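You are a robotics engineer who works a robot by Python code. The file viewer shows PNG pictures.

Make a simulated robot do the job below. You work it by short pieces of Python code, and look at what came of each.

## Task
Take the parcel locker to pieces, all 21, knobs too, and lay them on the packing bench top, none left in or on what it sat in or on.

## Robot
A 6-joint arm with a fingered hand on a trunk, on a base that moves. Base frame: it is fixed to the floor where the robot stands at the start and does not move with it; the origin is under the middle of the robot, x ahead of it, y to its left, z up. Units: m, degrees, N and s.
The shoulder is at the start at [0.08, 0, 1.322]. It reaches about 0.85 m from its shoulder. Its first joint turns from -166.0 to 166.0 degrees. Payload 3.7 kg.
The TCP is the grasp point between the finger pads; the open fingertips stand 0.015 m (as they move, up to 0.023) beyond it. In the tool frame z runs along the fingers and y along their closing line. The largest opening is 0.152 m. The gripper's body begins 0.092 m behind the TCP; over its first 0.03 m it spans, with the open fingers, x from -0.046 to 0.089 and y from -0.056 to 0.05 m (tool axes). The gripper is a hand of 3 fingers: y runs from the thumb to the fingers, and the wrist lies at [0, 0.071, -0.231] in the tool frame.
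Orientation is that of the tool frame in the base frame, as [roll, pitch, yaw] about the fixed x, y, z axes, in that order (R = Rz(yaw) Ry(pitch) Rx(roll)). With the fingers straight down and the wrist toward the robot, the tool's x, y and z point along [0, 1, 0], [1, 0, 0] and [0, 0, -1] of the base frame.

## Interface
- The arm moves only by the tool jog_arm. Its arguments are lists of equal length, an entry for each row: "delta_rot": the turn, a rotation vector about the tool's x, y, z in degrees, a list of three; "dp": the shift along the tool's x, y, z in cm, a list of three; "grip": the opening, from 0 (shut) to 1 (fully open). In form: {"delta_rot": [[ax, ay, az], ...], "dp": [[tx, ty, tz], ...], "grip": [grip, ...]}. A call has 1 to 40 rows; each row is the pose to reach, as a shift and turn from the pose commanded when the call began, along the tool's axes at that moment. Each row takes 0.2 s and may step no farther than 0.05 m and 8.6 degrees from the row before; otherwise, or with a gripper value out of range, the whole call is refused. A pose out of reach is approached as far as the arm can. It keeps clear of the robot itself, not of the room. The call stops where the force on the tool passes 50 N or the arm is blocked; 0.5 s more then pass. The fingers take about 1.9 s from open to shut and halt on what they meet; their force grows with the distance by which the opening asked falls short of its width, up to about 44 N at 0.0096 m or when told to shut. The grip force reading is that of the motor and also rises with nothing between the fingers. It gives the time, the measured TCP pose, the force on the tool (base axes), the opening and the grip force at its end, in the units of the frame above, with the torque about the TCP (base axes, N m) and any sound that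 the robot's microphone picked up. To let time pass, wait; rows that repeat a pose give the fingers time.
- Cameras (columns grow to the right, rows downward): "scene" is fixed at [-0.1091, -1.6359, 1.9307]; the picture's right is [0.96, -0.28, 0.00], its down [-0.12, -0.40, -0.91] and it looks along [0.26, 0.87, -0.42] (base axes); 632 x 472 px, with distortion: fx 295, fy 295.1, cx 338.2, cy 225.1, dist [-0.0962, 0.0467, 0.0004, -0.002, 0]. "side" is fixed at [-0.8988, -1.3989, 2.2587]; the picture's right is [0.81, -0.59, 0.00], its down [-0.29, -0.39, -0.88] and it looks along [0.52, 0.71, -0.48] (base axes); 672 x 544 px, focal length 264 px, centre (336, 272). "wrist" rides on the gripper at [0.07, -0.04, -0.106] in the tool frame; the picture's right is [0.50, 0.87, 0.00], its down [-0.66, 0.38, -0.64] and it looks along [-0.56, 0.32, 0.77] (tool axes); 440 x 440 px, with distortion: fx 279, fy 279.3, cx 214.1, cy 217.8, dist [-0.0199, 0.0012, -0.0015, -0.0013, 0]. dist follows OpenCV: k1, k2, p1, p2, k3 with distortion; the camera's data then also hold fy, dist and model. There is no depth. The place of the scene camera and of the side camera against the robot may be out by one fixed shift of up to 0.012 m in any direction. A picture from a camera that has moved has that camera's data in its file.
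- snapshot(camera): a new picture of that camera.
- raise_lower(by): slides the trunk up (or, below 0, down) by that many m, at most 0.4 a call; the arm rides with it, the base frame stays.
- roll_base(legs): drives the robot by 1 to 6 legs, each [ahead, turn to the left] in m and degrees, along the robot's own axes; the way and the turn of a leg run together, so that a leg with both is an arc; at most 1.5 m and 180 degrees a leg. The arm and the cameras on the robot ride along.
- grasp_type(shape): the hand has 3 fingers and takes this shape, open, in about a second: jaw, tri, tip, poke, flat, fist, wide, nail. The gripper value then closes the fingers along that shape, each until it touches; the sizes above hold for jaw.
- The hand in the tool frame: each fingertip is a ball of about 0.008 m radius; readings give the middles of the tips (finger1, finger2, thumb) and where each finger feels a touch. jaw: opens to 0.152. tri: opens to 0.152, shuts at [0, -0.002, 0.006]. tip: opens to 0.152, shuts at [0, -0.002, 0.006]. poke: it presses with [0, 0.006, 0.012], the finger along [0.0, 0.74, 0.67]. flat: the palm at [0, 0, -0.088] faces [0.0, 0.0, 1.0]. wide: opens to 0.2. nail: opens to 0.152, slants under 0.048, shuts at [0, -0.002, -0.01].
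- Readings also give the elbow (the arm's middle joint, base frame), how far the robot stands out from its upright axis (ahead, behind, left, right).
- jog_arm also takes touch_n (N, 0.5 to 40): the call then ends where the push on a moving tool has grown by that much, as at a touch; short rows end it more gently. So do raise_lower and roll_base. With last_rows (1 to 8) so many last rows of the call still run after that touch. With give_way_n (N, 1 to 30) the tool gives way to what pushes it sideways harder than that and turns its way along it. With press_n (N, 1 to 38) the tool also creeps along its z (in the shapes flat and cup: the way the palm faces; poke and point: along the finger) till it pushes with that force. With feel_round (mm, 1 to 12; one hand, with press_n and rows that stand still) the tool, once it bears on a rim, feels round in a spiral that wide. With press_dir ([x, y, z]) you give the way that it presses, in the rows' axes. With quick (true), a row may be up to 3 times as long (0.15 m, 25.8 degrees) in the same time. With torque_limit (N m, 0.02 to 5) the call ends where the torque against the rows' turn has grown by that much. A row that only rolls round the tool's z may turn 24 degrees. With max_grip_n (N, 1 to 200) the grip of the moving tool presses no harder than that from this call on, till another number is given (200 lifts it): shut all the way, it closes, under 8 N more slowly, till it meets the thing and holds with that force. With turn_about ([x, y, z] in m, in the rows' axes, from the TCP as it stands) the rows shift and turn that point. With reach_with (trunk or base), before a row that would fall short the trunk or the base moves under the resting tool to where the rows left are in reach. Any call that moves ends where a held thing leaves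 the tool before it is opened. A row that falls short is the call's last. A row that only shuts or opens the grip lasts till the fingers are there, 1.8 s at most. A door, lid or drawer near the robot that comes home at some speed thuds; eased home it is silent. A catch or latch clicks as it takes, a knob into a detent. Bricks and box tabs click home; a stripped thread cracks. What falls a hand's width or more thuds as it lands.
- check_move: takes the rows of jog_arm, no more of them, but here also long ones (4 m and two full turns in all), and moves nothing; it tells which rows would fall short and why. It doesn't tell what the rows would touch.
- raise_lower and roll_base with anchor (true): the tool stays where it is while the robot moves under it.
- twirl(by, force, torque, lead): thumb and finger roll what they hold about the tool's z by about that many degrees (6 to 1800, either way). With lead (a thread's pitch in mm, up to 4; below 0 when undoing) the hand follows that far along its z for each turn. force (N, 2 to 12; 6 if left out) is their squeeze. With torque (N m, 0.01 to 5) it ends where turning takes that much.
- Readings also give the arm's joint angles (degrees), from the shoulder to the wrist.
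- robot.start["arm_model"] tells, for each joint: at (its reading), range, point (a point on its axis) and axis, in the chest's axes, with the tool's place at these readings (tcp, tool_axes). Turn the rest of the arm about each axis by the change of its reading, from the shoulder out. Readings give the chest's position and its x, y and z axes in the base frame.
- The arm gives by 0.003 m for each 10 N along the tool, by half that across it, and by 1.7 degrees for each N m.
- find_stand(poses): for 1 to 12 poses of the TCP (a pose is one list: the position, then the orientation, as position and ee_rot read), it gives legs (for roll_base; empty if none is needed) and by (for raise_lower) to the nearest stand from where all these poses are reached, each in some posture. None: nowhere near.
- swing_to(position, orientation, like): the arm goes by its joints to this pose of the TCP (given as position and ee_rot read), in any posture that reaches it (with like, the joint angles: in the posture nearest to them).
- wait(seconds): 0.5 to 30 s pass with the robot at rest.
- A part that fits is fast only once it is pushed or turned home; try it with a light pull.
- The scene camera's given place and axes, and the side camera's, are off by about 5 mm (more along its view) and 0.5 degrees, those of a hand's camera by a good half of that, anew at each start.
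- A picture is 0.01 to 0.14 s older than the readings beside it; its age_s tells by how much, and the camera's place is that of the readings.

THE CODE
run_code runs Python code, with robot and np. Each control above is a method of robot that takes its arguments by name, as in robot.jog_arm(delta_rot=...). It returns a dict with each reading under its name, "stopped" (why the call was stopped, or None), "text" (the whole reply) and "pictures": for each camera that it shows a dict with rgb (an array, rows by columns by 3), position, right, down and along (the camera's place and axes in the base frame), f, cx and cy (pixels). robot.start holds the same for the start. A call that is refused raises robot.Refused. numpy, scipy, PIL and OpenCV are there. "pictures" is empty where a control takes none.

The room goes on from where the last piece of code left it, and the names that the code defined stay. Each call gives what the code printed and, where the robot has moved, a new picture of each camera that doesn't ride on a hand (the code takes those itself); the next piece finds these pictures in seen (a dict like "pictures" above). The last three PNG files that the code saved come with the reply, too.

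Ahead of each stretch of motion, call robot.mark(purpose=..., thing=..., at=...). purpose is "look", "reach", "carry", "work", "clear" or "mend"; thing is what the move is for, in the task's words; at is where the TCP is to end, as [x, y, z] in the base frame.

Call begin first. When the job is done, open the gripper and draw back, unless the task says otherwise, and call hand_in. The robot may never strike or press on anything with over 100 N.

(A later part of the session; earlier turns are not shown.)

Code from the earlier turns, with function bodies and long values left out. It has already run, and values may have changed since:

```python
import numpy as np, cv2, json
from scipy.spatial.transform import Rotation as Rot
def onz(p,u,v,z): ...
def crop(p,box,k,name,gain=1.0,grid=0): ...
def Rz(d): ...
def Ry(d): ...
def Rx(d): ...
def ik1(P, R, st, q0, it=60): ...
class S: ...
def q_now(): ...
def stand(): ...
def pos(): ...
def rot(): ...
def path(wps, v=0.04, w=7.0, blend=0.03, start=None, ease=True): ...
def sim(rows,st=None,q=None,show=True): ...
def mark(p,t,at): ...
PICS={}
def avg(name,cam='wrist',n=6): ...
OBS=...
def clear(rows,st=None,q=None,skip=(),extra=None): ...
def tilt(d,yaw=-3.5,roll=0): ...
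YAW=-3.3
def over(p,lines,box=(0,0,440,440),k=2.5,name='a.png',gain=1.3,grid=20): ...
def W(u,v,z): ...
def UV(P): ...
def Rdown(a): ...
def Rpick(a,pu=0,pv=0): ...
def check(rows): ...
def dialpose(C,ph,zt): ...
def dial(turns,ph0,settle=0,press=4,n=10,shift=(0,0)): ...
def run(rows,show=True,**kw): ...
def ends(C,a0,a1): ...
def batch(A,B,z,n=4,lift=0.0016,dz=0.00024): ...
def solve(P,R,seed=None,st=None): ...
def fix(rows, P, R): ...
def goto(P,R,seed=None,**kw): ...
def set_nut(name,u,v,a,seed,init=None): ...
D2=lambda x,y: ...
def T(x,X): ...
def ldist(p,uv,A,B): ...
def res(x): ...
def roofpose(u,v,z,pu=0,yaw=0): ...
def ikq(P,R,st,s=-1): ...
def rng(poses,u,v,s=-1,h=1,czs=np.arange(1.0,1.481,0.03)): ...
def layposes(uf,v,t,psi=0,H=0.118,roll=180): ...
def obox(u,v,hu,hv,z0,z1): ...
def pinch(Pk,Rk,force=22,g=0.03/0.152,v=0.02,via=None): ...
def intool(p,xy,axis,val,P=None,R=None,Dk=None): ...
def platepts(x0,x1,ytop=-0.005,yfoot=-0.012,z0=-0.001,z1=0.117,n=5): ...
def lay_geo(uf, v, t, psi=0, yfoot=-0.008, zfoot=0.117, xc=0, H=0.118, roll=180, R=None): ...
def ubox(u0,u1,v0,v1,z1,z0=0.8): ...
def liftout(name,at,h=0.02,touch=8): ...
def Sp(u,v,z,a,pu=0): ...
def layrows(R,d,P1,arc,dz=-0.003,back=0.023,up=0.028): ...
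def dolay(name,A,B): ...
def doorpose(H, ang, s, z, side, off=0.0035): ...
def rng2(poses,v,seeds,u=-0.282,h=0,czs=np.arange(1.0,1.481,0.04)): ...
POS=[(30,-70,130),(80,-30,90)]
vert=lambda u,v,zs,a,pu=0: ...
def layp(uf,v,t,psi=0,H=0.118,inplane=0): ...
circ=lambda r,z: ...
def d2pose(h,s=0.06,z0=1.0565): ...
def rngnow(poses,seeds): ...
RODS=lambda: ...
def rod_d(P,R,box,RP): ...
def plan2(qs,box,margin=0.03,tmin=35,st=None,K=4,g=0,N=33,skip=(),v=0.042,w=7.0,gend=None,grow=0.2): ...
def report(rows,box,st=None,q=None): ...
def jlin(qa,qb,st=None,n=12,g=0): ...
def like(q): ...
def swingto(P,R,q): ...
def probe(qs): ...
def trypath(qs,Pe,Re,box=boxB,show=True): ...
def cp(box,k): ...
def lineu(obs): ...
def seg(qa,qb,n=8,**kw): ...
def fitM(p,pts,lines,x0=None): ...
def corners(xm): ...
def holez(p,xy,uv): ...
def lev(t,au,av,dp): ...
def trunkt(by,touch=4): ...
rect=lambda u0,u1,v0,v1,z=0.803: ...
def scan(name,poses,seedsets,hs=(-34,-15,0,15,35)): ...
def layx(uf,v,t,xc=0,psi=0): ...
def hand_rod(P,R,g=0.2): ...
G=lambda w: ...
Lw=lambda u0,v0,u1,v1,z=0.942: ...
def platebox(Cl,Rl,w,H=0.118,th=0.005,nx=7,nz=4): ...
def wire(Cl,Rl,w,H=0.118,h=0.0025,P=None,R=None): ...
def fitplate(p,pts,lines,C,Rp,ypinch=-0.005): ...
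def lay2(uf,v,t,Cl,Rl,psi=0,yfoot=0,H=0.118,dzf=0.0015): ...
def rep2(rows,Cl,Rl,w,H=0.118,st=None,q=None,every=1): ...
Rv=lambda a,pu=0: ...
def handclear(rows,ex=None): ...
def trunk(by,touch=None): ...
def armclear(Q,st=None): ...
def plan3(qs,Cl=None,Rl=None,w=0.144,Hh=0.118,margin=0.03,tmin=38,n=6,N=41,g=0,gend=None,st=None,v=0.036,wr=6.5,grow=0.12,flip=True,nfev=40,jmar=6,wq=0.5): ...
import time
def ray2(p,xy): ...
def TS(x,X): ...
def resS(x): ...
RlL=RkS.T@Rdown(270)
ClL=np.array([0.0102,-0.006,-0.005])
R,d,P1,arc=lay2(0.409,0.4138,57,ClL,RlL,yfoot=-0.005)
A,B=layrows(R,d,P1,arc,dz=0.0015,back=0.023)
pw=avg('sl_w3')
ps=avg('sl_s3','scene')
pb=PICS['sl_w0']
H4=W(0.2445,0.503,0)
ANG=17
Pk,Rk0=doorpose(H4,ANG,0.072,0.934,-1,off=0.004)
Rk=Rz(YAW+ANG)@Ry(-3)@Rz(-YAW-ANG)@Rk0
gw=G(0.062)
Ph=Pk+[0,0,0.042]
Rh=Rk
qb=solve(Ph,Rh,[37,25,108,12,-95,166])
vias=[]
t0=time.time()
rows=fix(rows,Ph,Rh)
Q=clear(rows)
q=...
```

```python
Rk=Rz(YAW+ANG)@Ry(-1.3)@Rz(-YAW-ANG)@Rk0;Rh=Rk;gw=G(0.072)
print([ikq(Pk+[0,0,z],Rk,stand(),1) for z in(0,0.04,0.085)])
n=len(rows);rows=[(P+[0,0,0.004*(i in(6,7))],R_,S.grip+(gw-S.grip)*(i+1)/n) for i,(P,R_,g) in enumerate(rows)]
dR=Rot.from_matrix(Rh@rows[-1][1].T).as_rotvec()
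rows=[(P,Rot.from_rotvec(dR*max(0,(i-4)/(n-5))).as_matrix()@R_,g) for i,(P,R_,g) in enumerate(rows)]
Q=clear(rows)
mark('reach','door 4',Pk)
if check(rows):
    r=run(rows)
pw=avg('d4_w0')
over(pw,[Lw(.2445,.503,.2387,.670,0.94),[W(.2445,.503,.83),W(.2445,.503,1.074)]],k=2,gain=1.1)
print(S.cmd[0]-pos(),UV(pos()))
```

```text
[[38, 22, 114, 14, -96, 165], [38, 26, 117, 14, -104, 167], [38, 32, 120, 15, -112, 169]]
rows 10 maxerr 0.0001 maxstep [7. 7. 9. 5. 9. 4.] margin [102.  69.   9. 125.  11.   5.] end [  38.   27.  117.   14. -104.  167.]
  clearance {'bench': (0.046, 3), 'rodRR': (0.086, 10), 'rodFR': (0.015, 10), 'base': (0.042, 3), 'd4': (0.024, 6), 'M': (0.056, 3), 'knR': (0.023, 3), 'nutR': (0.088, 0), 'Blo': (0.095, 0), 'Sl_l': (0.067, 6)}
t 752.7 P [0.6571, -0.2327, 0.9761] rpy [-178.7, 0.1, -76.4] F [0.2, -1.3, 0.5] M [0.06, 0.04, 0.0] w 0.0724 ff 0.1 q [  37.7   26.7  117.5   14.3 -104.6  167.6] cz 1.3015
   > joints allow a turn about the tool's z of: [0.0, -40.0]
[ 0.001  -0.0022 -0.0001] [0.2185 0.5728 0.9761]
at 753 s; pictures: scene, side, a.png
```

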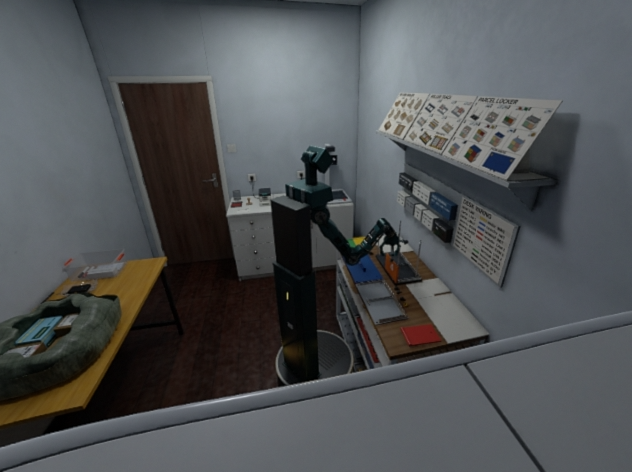

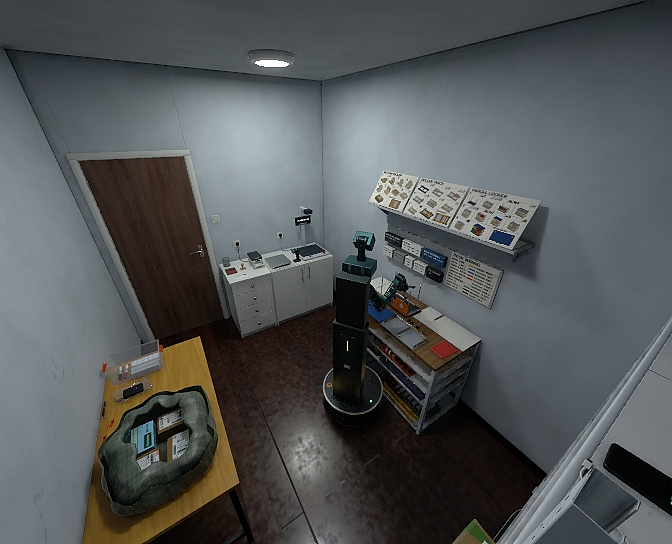

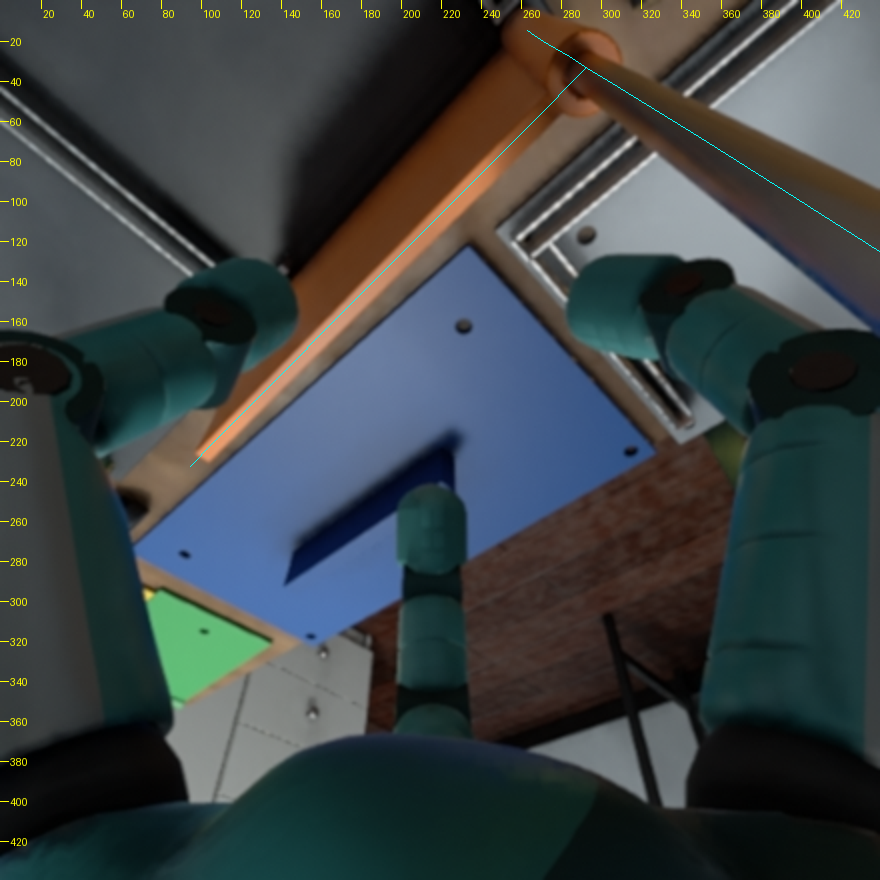

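```python
S.cmd=(pos(),S.cmd[1])
r=pinch(Pk,Rk,force=26,g=gw)
Pk4=pos().copy();Rk4=rot().copy();print(UV(Pk4))
pw=avg('d4_w1');crop(pw,(0,0,440,440),2,'a.png',1.2,grid=20)
if r and not r['stopped'] and r['finger_force']>15 and r['width']>0.004:
    P0,R0=S.cmd;mark('carry','door 4',W(-0.01,0.085,0.823))
    rows=[(P0+[0,0,z],R0,0) for z in(0.004,0.01,0.018,0.028,0.04,0.052,0.064,0.076,0.085)]
    if check(rows):
        r=run(rows,touch_n=8);print(r['fingertips'],UV(pos()))
pw=avg('d4_w2');crop(pw,(0,0,440,440),2,'b.png',1.2,grid=20)
```

```text
rows 7 maxerr 0.0001 maxstep [0. 2. 1. 0. 3. 1.] margin [126.  88.  30. 150.  12.   5.] end [ 38.  22. 114.  14. -97. 165.]
t 757.1 P [0.6595, -0.2379, 0.9326] rpy [-178.7, 0.2, -76.4] F [0.6, -1.1, -0.1] M [0.0, -0.01, -0.02] w 0.0071 ff 25.8 q [ 38.2  22.1 113.7  14.3 -96.4 165.1] cz 1.3015
   > mean force: [-0.11, -0.08, 0.29]
   > touch: [-, -, [0.0003, -0.0087, 0.0048]]
   > joints allow a turn about the tool's z of: [0.0, -50.0]
   tips [[0.0062, 0.004, 0.0055], [-0.0053, 0.0031, 0.0053], [0.0, -0.0139, 0.0059]]
[0.2212 0.5678 0.9326]
t 760.9 P [0.6597, -0.237, 1.0187] rpy [-178.7, 0.2, -76.4] F [-0.3, -0.4, -1.0] M [-0.01, 0.0, -0.02] w 0.0075 ff 25.7 q [  38.2   32.7  119.1   15.3 -111.9  169.4] cz 1.3015
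   > touch: [-, -, [0.0, -0.0085, 0.0045]]
   > joints allow a turn about the tool's z of: [0.0, -20.0]
[[0.0062, 0.0024, 0.0055], [-0.0045, 0.0027, 0.0043], [0.0002, -0.0143, 0.0052]] [0.2213 0.5687 1.0187]
at 761 s; pictures: scene, side, a.png, b.png
```

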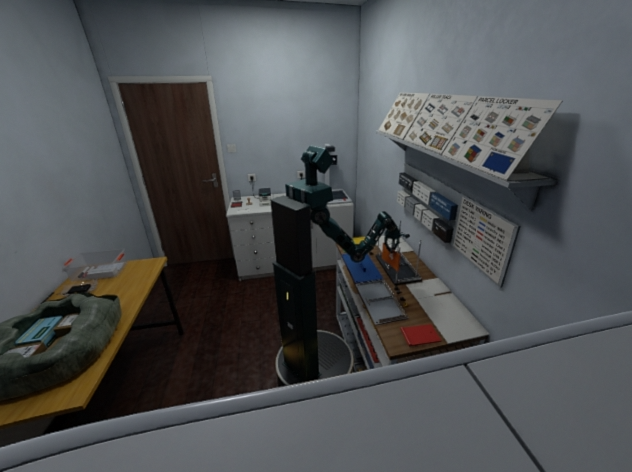

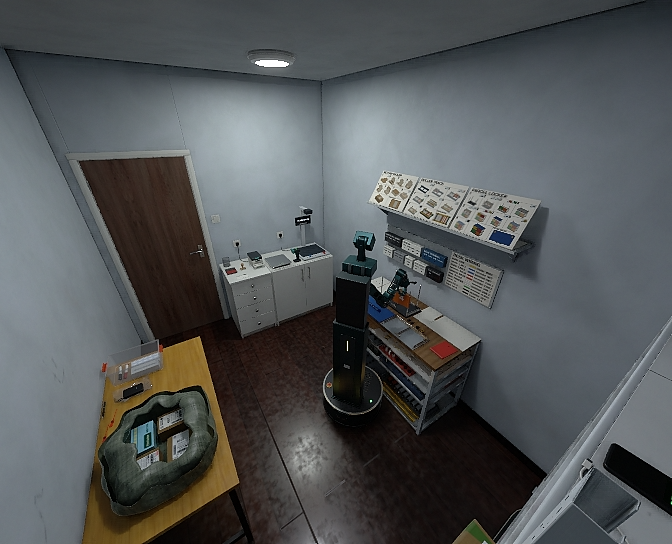

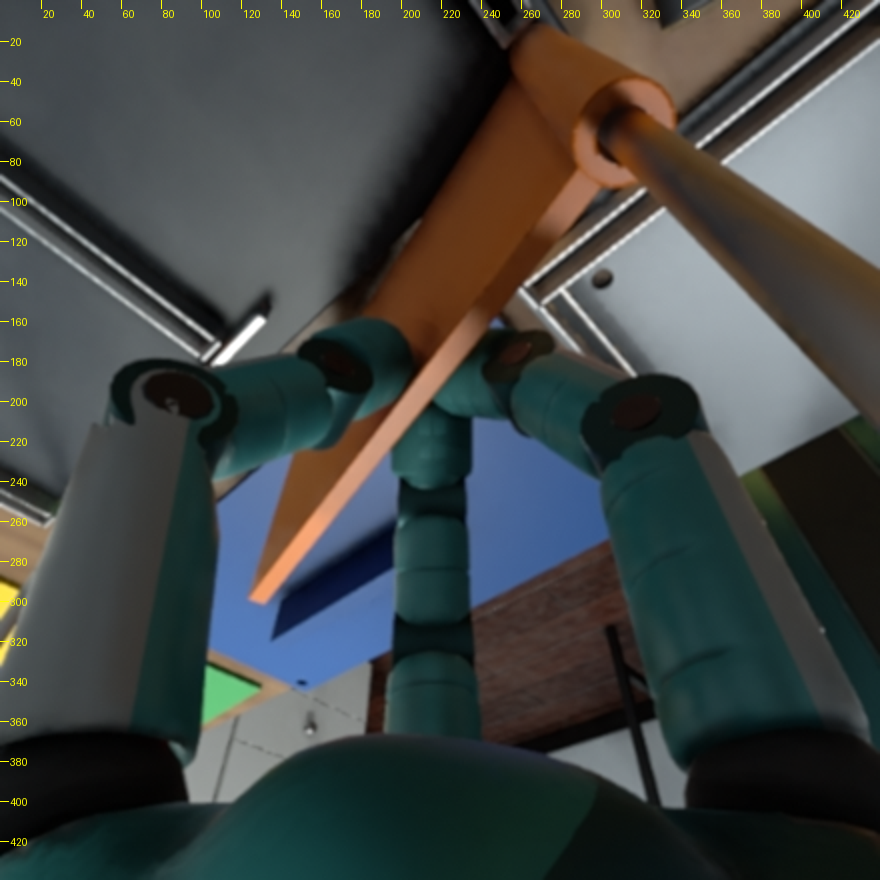

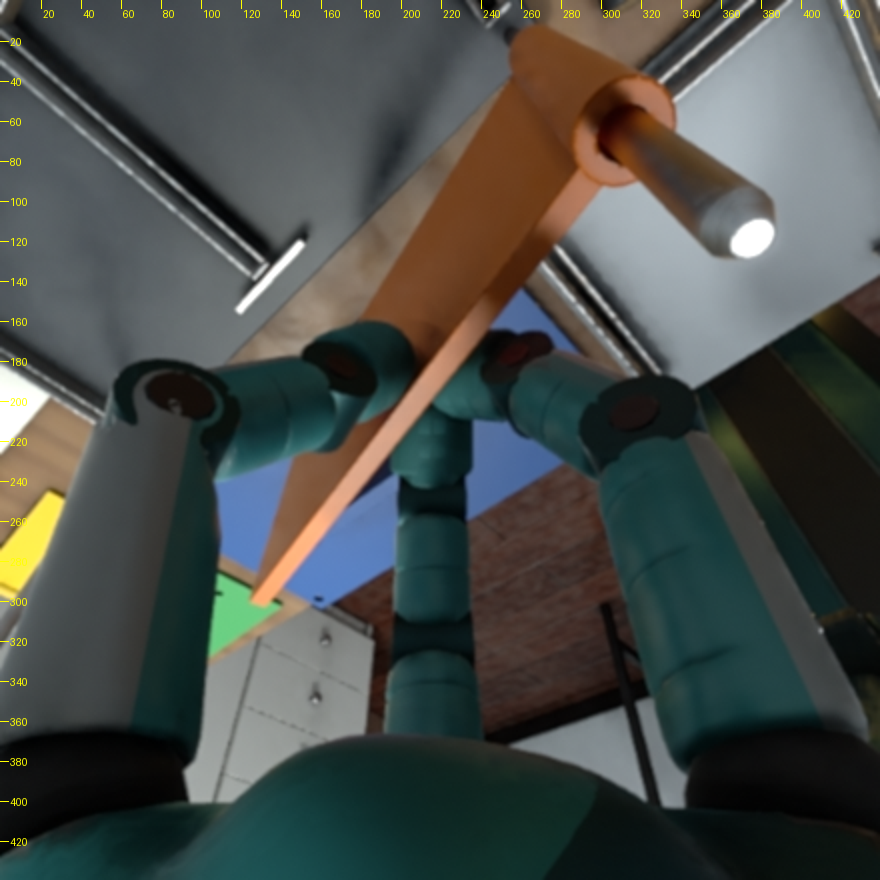

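```python
r=trunk(0.1765,touch=7);print(r['fingertips'],UV(pos()),S.cmd[0]-pos())
pw=avg('d4_w3')
over(pw,[[W(.2445,.503,.83),W(.2445,.503,1.074)],W(.2445,.503,1.074)],k=2,gain=1.1)
ps=avg('d4_s3','scene'); crop(ps,(360,200,440,280),11,'b.png',1.4)
```

```text
t 772.6 P [0.6605, -0.2362, 1.1963] rpy [-178.7, 0.2, -76.4] F [0.3, 0.2, -0.9] M [-0.03, 0.0, -0.05] w 0.0075 ff 26.2 q [  38.2   32.8  119.1   15.3 -112.   169.4] cz 1.4773
   > touch: [-, -, [-0.0001, -0.009, 0.005]]
[[0.0062, 0.0024, 0.0055], [-0.0045, 0.0027, 0.0043], [0.0002, -0.0143, 0.0052]] [0.2221 0.5695 1.1963] [-0.0024  0.0013 -0.0008]
at 773 s; pictures: scene, side, a.png, b.png
```

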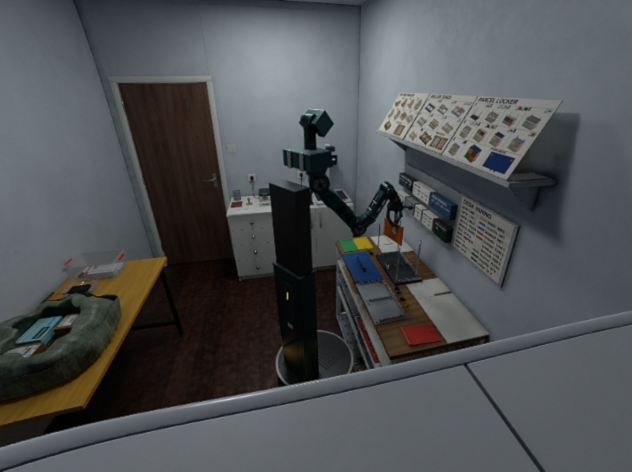

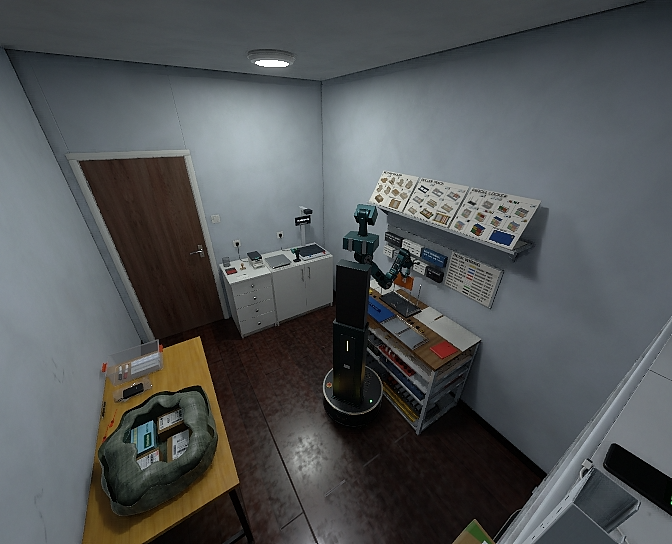

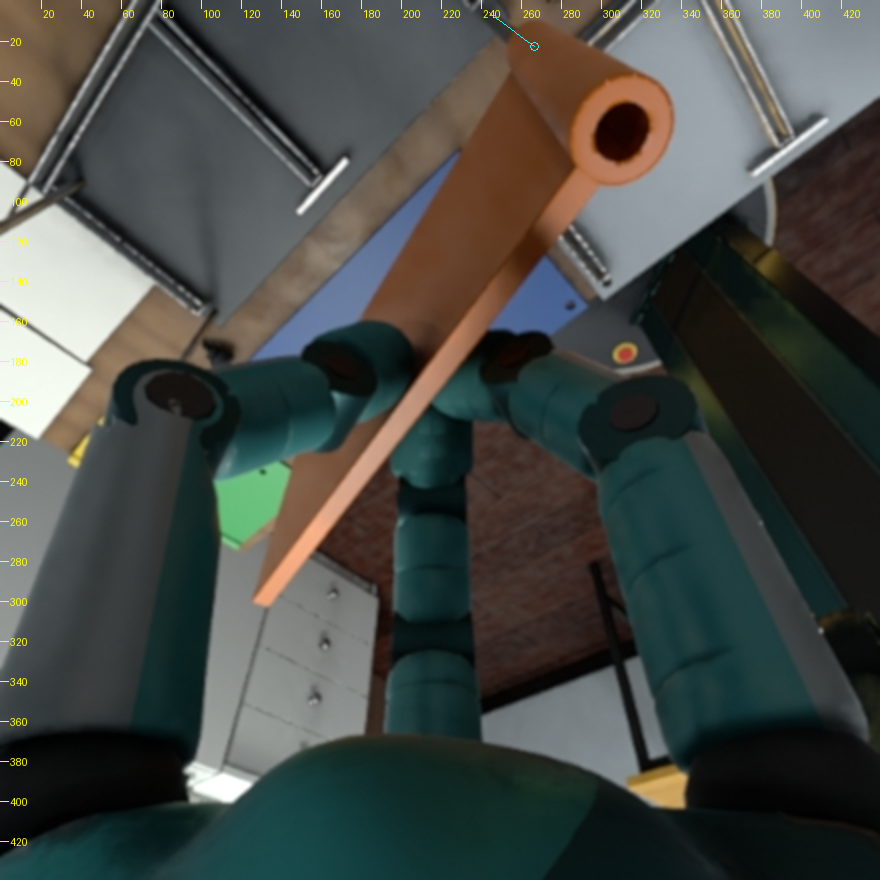

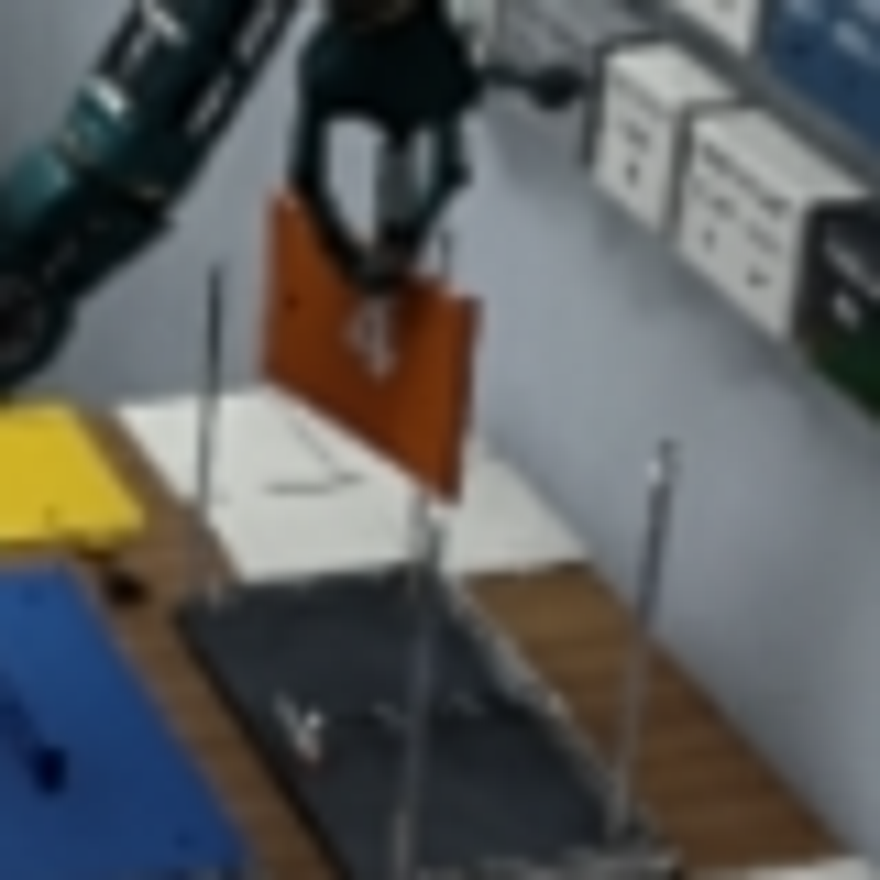

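```python
OBS.pop('d4',None)
print(intool(pw,(622,130),2,-0.007),intool(pw,(260,603),2,-0.007),intool(pw,(538,45),2,0.109),intool(pw,(365,315),2,0.109))
S.cmd=(pos(),S.cmd[1])
C4=np.array([-0.0095,-0.005,-0.007]);R4=np.eye(3)
R,d,P1,arc=lay2(0.094,0.098,52,C4,R4,H=0.116,yfoot=-0.005)
DZ=0.185
Ppre=P1-d*0.025+[0,0,0.02+DZ];print(UV(Ppre),UV(arc(1)))
P0,R0=S.cmd
rows=path([(W(0.19,0.50,1.198),Rpick(195,10),0),(W(0.10,0.30,1.16),Rpick(186,24),0),(Ppre,R,0)],v=0.036,w=7,blend=0.05)
Q=rep2(rows,C4,R4,0.175,0.116);armclear(Q)
st2=stand()[:3]+(stand()[3]-DZ,)
c_=S.cmd;S.cmd=(Ppre-[0,0,DZ],R);A,B=layrows(R,d,P1,arc,dz=0);S.cmd=c_
Q2,e=sim(A+B,st2,Q[-1]);print(Q2[:,2].min());armclear(Q2,st2);print(check(rows))
```

```text
[ 0.0681 -0.0037 -0.007 ] [-0.0889 -0.0105 -0.007 ] [ 0.0714 -0.0011  0.109 ] [-0.0426 -0.0074  0.109 ]
[-0.003   0.0885  1.0895] [-0.0109  0.0885  0.8235]
rows 17 maxerr 0.0001 maxstep [ 7.  4. 12.  5.  2.  7.] margin [43. 83. 13. 86.  3.  4.] end [121.  35.  65.  78. -90. 100.]
  clearance {'rodFR': (0.015, 364)}
[0.214 0.551 1.197] t86 a196 [  41   31  123   17 -112  168] plate 0.015 rodFR
[0.199 0.52  1.197] t83 a195 [  47   28  128   21 -111  166] plate 0.021 rodFR
[0.185 0.489 1.195] t80 a194 [  53   25  132   25 -109  164] plate 0.032 rodFR
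[0.171 0.459 1.19 ] t77 a193 [  60   22  133   30 -107  161] plate 0.046 rodFR
[0.158 0.428 1.184] t75 a191 [  67   20  134   35 -105  159] plate 0.060 rodFR
[0.144 0.397 1.179] t73 a190 [  74   19  133   40 -102  155] plate 0.073 rodFR
[0.13  0.367 1.173] t71 a189 [  81   17  131   45 -100  151] plate 0.088 rodFR
[0.116 0.336 1.167] t69 a187 [ 87  17 128  50 -98 147] plate 0.109 rodFR
[0.102 0.306 1.16 ] t66 a186 [ 93  17 124  54 -96 143] plate 0.135 rodFR
[0.088 0.276 1.152] t64 a185 [ 99  17 120  58 -95 138] plate 0.163 rodFR
[0.074 0.247 1.142] t62 a184 [103  18 114  62 -93 133] plate 0.192 rodFR
[0.06  0.217 1.132] t61 a183 [108  20 107  66 -92 127] plate 0.217 M
[0.046 0.188 1.123] t59 a183 [112  22 100  69 -92 122] plate 0.210 M
[0.031 0.159 1.113] t57 a182 [115  25  91  72 -91 116] plate 0.203 M
[0.017 0.13  1.103] t55 a181 [118  28  82  75 -91 110] plate 0.196 M
[0.003 0.1   1.093] t53 a180 [120  33  70  77 -90 103] plate 0.189 M
[-0.003  0.088  1.089] t52 a180 [121  35  65  78 -90 100] plate 0.187 M
  arm {}
rows 14 maxerr 0.0002 maxstep [2. 1. 6. 0. 2. 5.] margin [37. 86. 39. 86. 22. 73.] end [127.  36.  51.  78. -93.  87.]
41.19278028411048
  arm {}
True
at 773 s; pictures: scene, side
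```

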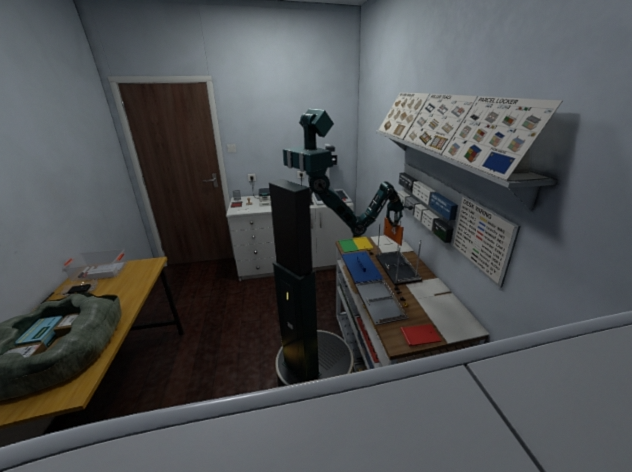

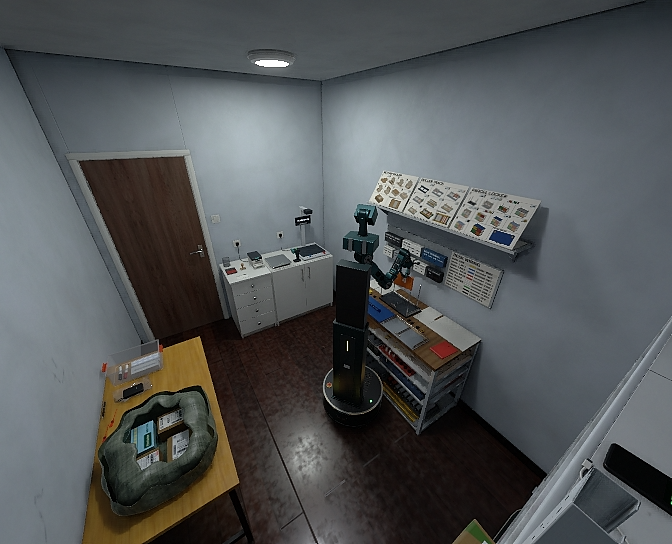

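```python
R4=Rz(2.0);C4=np.array([-0.0085,-0.006,-0.007])
R,d,P1,arc=lay2(0.094,0.098,52,C4,R4,H=0.116,yfoot=-0.004)
Ppre=P1-d*0.025+[0,0,0.02+DZ]
rows=path([(W(0.188,0.50,1.199),Rpick(195,11),0),(W(0.10,0.30,1.16),Rpick(186,24),0),(Ppre,R,0)],v=0.036,w=7,blend=0.05)
mark('carry','door 4',arc(1))
if check(rows):
    r=run(rows)
    if not r['stopped']:r=trunk(-DZ)
pw=avg('d4_w4')
over(pw,wire(C4,R4,0.172,0.116,0.003)+[rect(.11,.281,.012,.137,0.807),rect(-.008,.108,.012,.184,0.80),rect(0,.187,.202,.56,0.806),[W(0.005,.4,.8),W(0.005,-0.007,.8),W(0.5,-0.007,.8)]],k=2,gain=1.1)
print(S.cmd[0]-pos(),r['fingertips'])
```

```text
t 776.4 P [0.4064, -0.7033, 1.0889] rpy [-142.0, -1.2, -91.9] F [0.1, -0.2, -0.1] M [-0.01, -0.03, -0.01] w 0.0074 ff 26.0 q [121.6  35.2  64.1  78.  -91.2  98. ] cz 1.4773
   > touch: [-, -, [-0.0002, -0.0082, 0.0049]]
   > joints allow a turn about the tool's z of: [60.0, -40.0]
t 779.2 P [0.4075, -0.7031, 0.9036] rpy [-142.1, -1.2, -91.9] F [0.1, 0.4, -0.9] M [-0.02, 0.01, 0.03] w 0.0074 ff 25.5 q [121.5  35.   64.   77.9 -90.9  97.7] cz 1.2954
   > touch: [-, -, [-0.0004, -0.0085, 0.0047]]
[0.0015 0.0004 0.0015] [[0.0048, 0.0035, 0.0049], [-0.0045, 0.0027, 0.0043], [-0.0002, -0.0133, 0.0048]]
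at 779 s; pictures: scene, side, a.png
```

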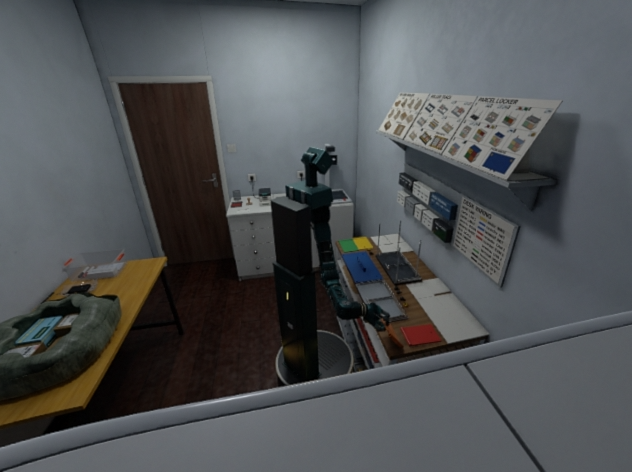

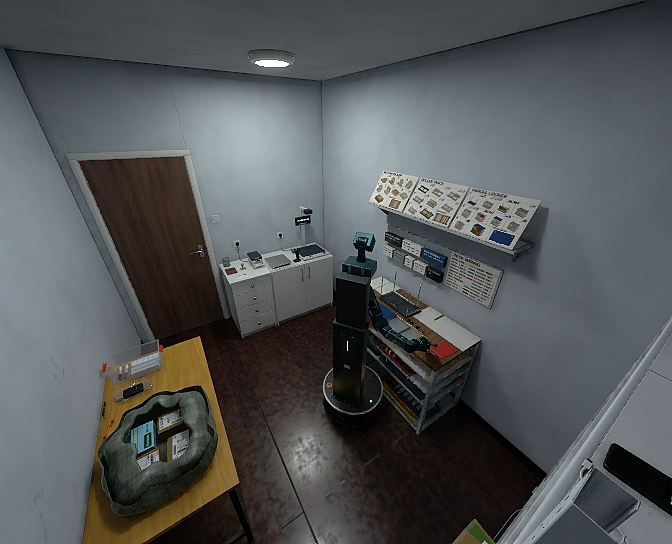

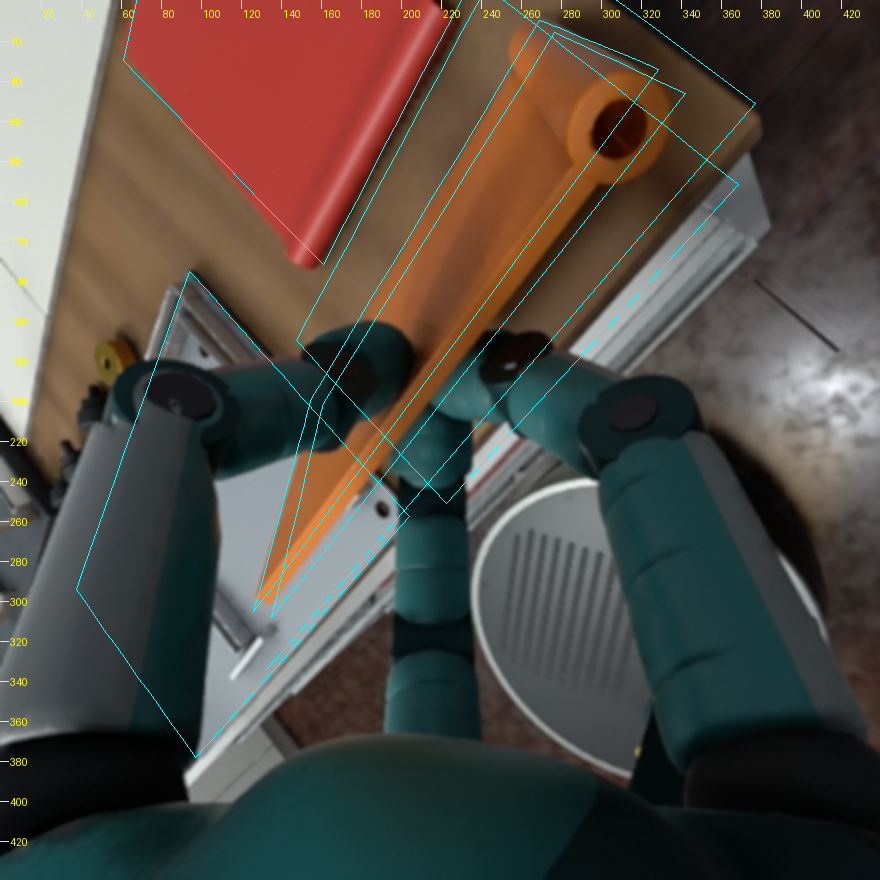

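```python
print('red sleeve',[np.round(UV(onz(pw,*D2(*xy),0.808)),4) for xy in [(452,12),(320,255)]],'foot',intool(pw,(532,45),2,0.109),intool(pw,(360,315),2,0.109))
S.cmd=(pos(),S.cmd[1])
R,d,P1,arc=lay2(0.097,0.100,52,C4,R4,H=0.116,yfoot=-0.008)
A,B=layrows(R,d,P1,arc,dz=0.0025,back=0.023)
r=dolay('door 4',A,B)
pw=avg('d4_w5')
over(pw,[rect(.11,.281,.012,.137,0.807),rect(-.004,.112,.014,.186,0.807),[W(0.005,.4,.8),W(0.005,-0.003,.8),W(0.5,-0.003,.8)]],k=2,gain=1.1)
ps=avg('d4_s5','scene');crop(ps,(360,295,460,370),10,'b.png',1.4)
```

```text
red sleeve [array([0.1103, 0.0248, 0.808 ]), array([0.1133, 0.1339, 0.808 ])] foot [ 0.0711 -0.0043  0.109 ] [-0.043  -0.0108  0.109 ]
rows 14 maxerr 0.0002 maxstep [2. 1. 6. 0. 2. 5.] margin [38. 86. 39. 86. 22. 75.] end [126.  36.  51.  78. -93.  85.]
  clearance {'bench': (0.01, 0), 'door2': (0.116, 6), 'M': (0.081, 4), 'sleeve2': (0.088, 6)}
t 782.0 P [0.4034, -0.6994, 0.8258] rpy [-141.9, -1.3, -92.1] F [-0.4, -0.3, -0.7] M [0.0, 0.02, 0.0] w 0.0255 ff 0.0 q [122.   37.2  42.6  78.3 -87.4  78.7] cz 1.2954
   > joints allow a turn about the tool's z of: [70.0, -20.0]
t 783.4 P [0.3661, -0.697, 0.8526] rpy [-142.0, -1.3, -92.1] F [0.1, 0.1, 0.9] M [0.01, 0.02, -0.01] w 0.0258 ff 0.1 q [126.3  35.2  52.7  77.7 -93.2  85.8] cz 1.2954
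   > joints allow a turn about the tool's z of: [70.0, -40.0]
at 783 s; pictures: scene, side, a.png, b.png
```

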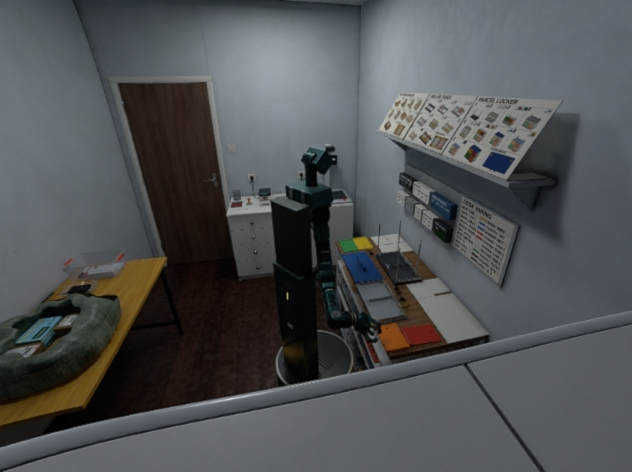

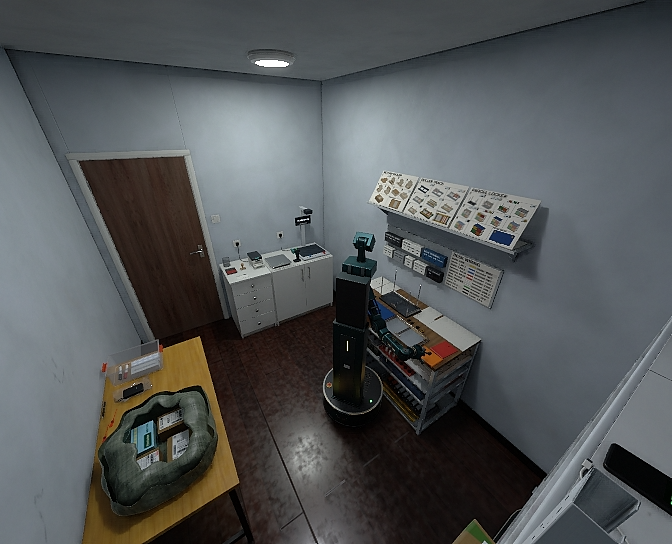

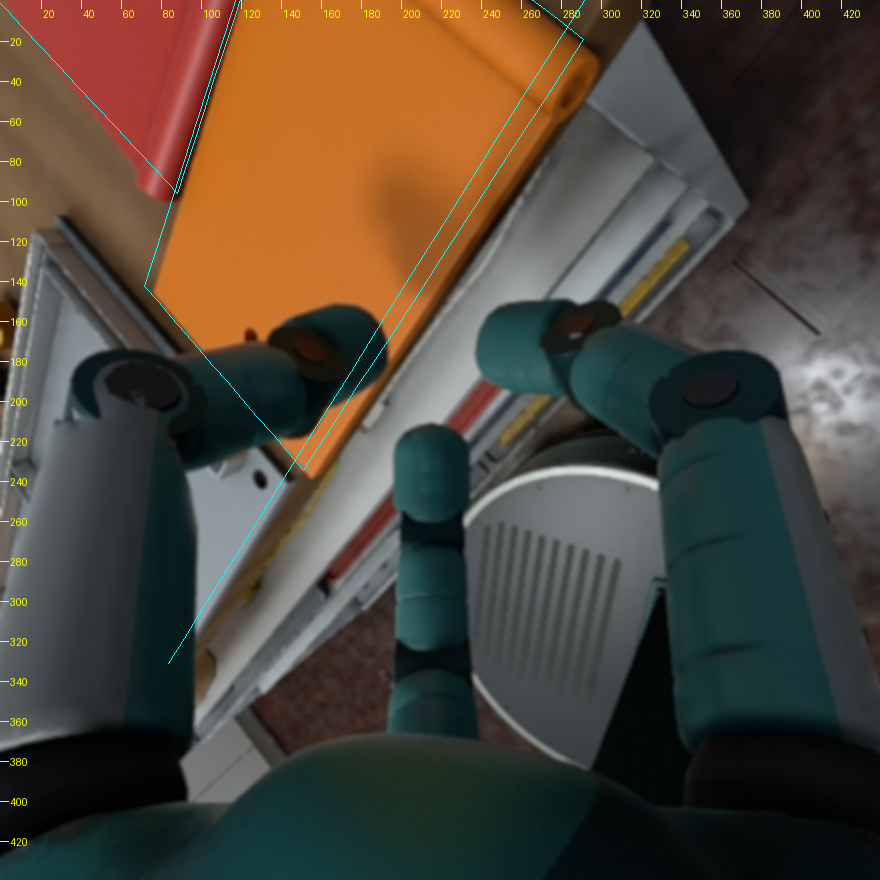

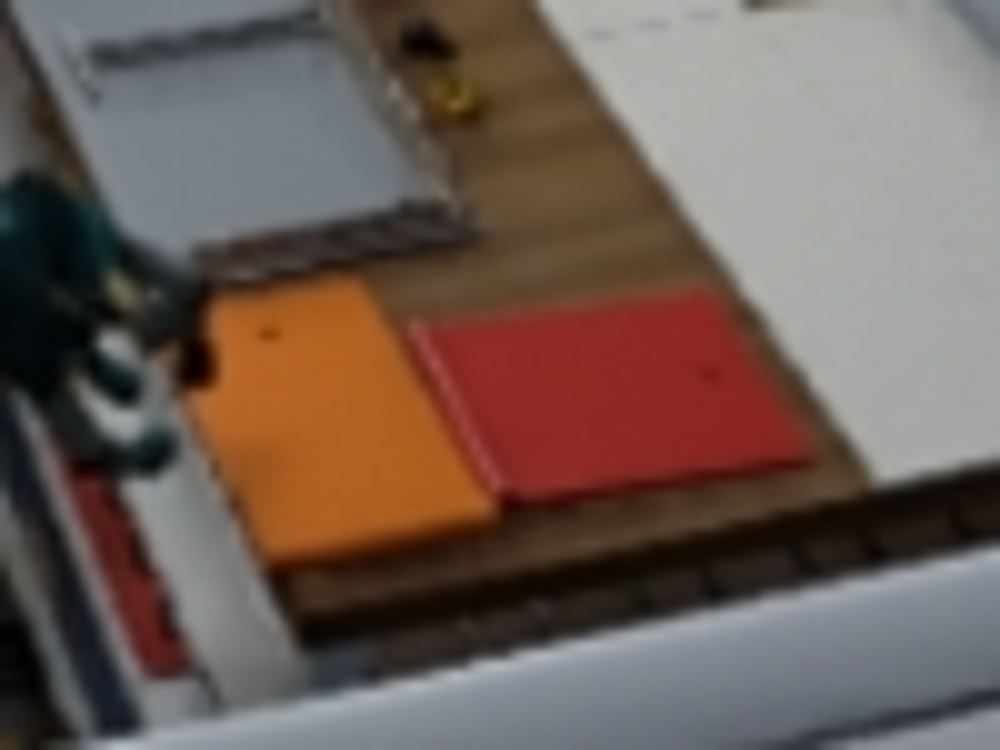

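```python
Pf=W(-0.07,0.12,1.02);Rf_=tilt(36,YAW-6,180)
rows=path([(Pf,Rf_,1.0)],v=0.026,w=5)
Q=clear(rows)
mark('clear','door 4',Pf)
if check(rows):
    r=run(rows+[rows[-1]]*(1 if len(rows)<9 else 0))
pw=avg('fin_w');crop(pw,(0,0,440,440),2,'a.png',1.2)
ps=avg('fin_s','scene',n=10);crop(ps,(325,215,500,370),6,'b.png',1.4)
pd=avg('fin_d','side',n=10);crop(pd,(355,270,490,375),7,'c.png',1.4)
```

```text
rows 8 maxerr 0.0000 maxstep [1. 2. 7. 3. 1. 5.] margin [30. 89. 54. 68. 20. 55.] end [134.  28.  89.  96. -92. 117.]
  clearance {'bench': (0.067, 3), 'M': (0.098, 3)}
would fall short: row 1, 2, 3, 4, 5, 6, 7, 8 (row 1: the arm would meet the robot's body; short by 0.007 m and 1.0 degrees; no clear posture reaches the last pose from here; it does with the base -0.1 m ahead and 0.0 to the left; it does with the tool turned by [-9.0, 23.0, -17.0] degrees about the base axes; with reach_with the robot looks for a place from which the rows are in reach)
at 783 s; pictures: scene, side, a.png, b.png, c.png
```

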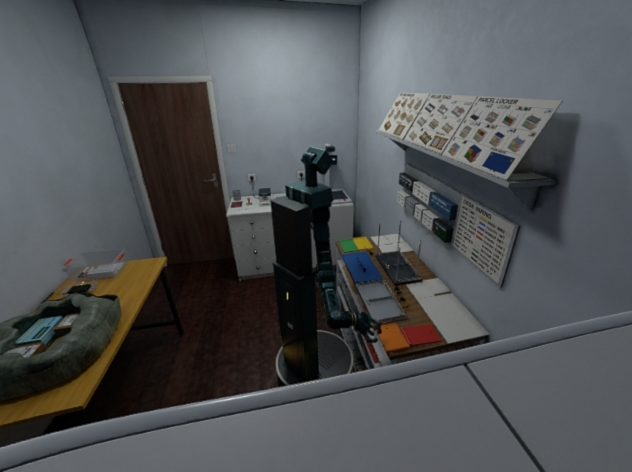

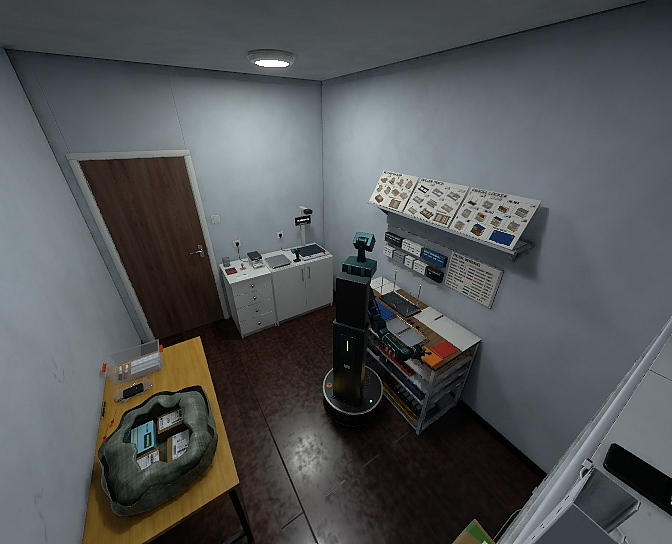

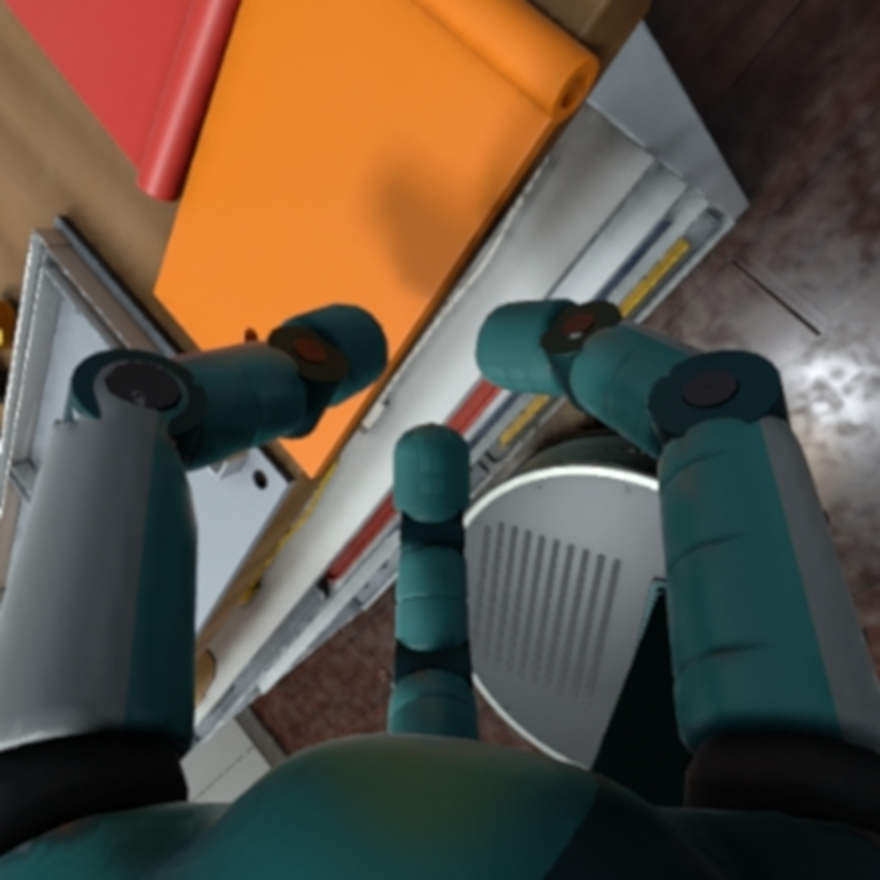

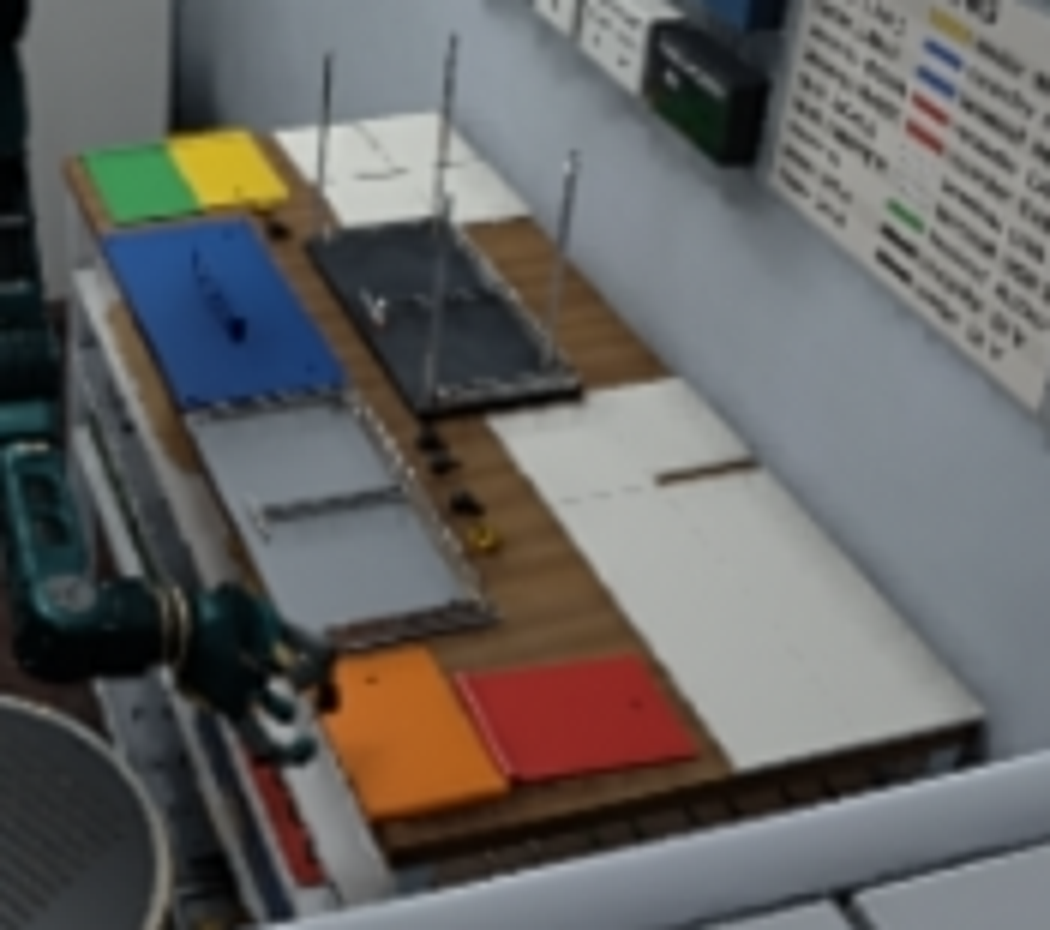

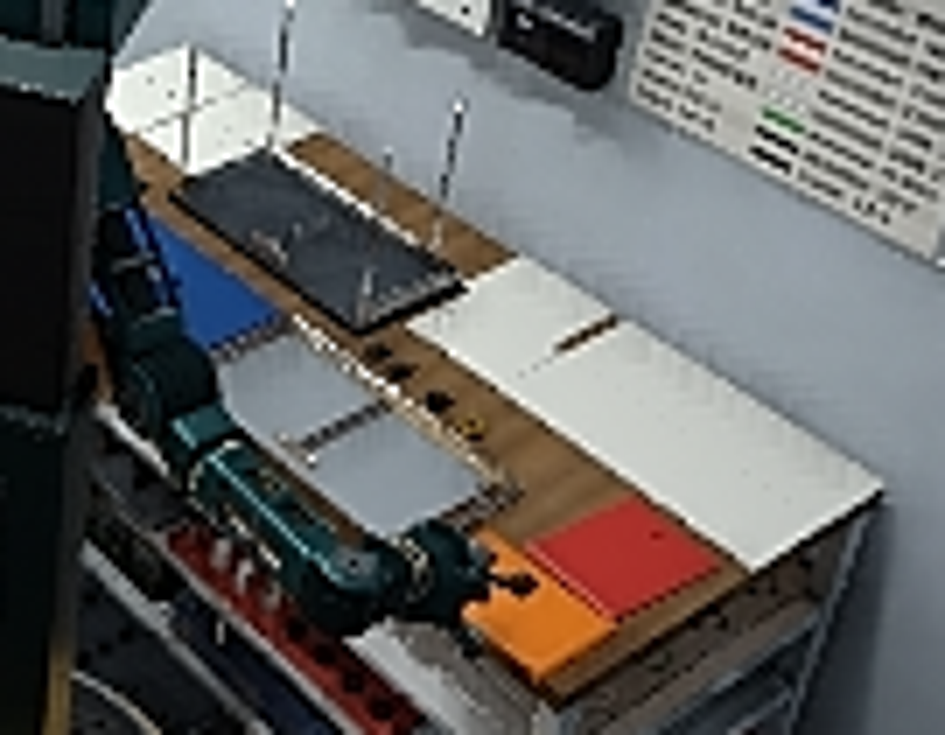

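```python
for Pf,Rf_ in ((W(-0.03,0.11,1.03),tilt(55,YAW,180)),(W(-0.01,0.13,1.03),tilt(56,YAW-4,180)),(W(0.02,0.16,1.03),tilt(56,YAW-8,180))):
    rows=path([(Pf,Rf_,1.0)],v=0.022,w=5)
    Q=clear(rows);ok=check(rows);print(np.round(UV(Pf),3),ok,len(rows))
    if ok:break
crop(ps,(455,92,570,185),9,'a.png',1.0)
```

```text
rows 10 maxerr 0.0001 maxstep [0. 1. 6. 0. 1. 5.] margin [38. 86. 53. 86. 16. 46.] end [124.  38.  89.  78. -99. 126.]
  clearance {'bench': (0.064, 0), 'M': (0.098, 3)}
[-0.03  0.11  1.03] True 10
at 783 s; pictures: scene, side, a.png
```

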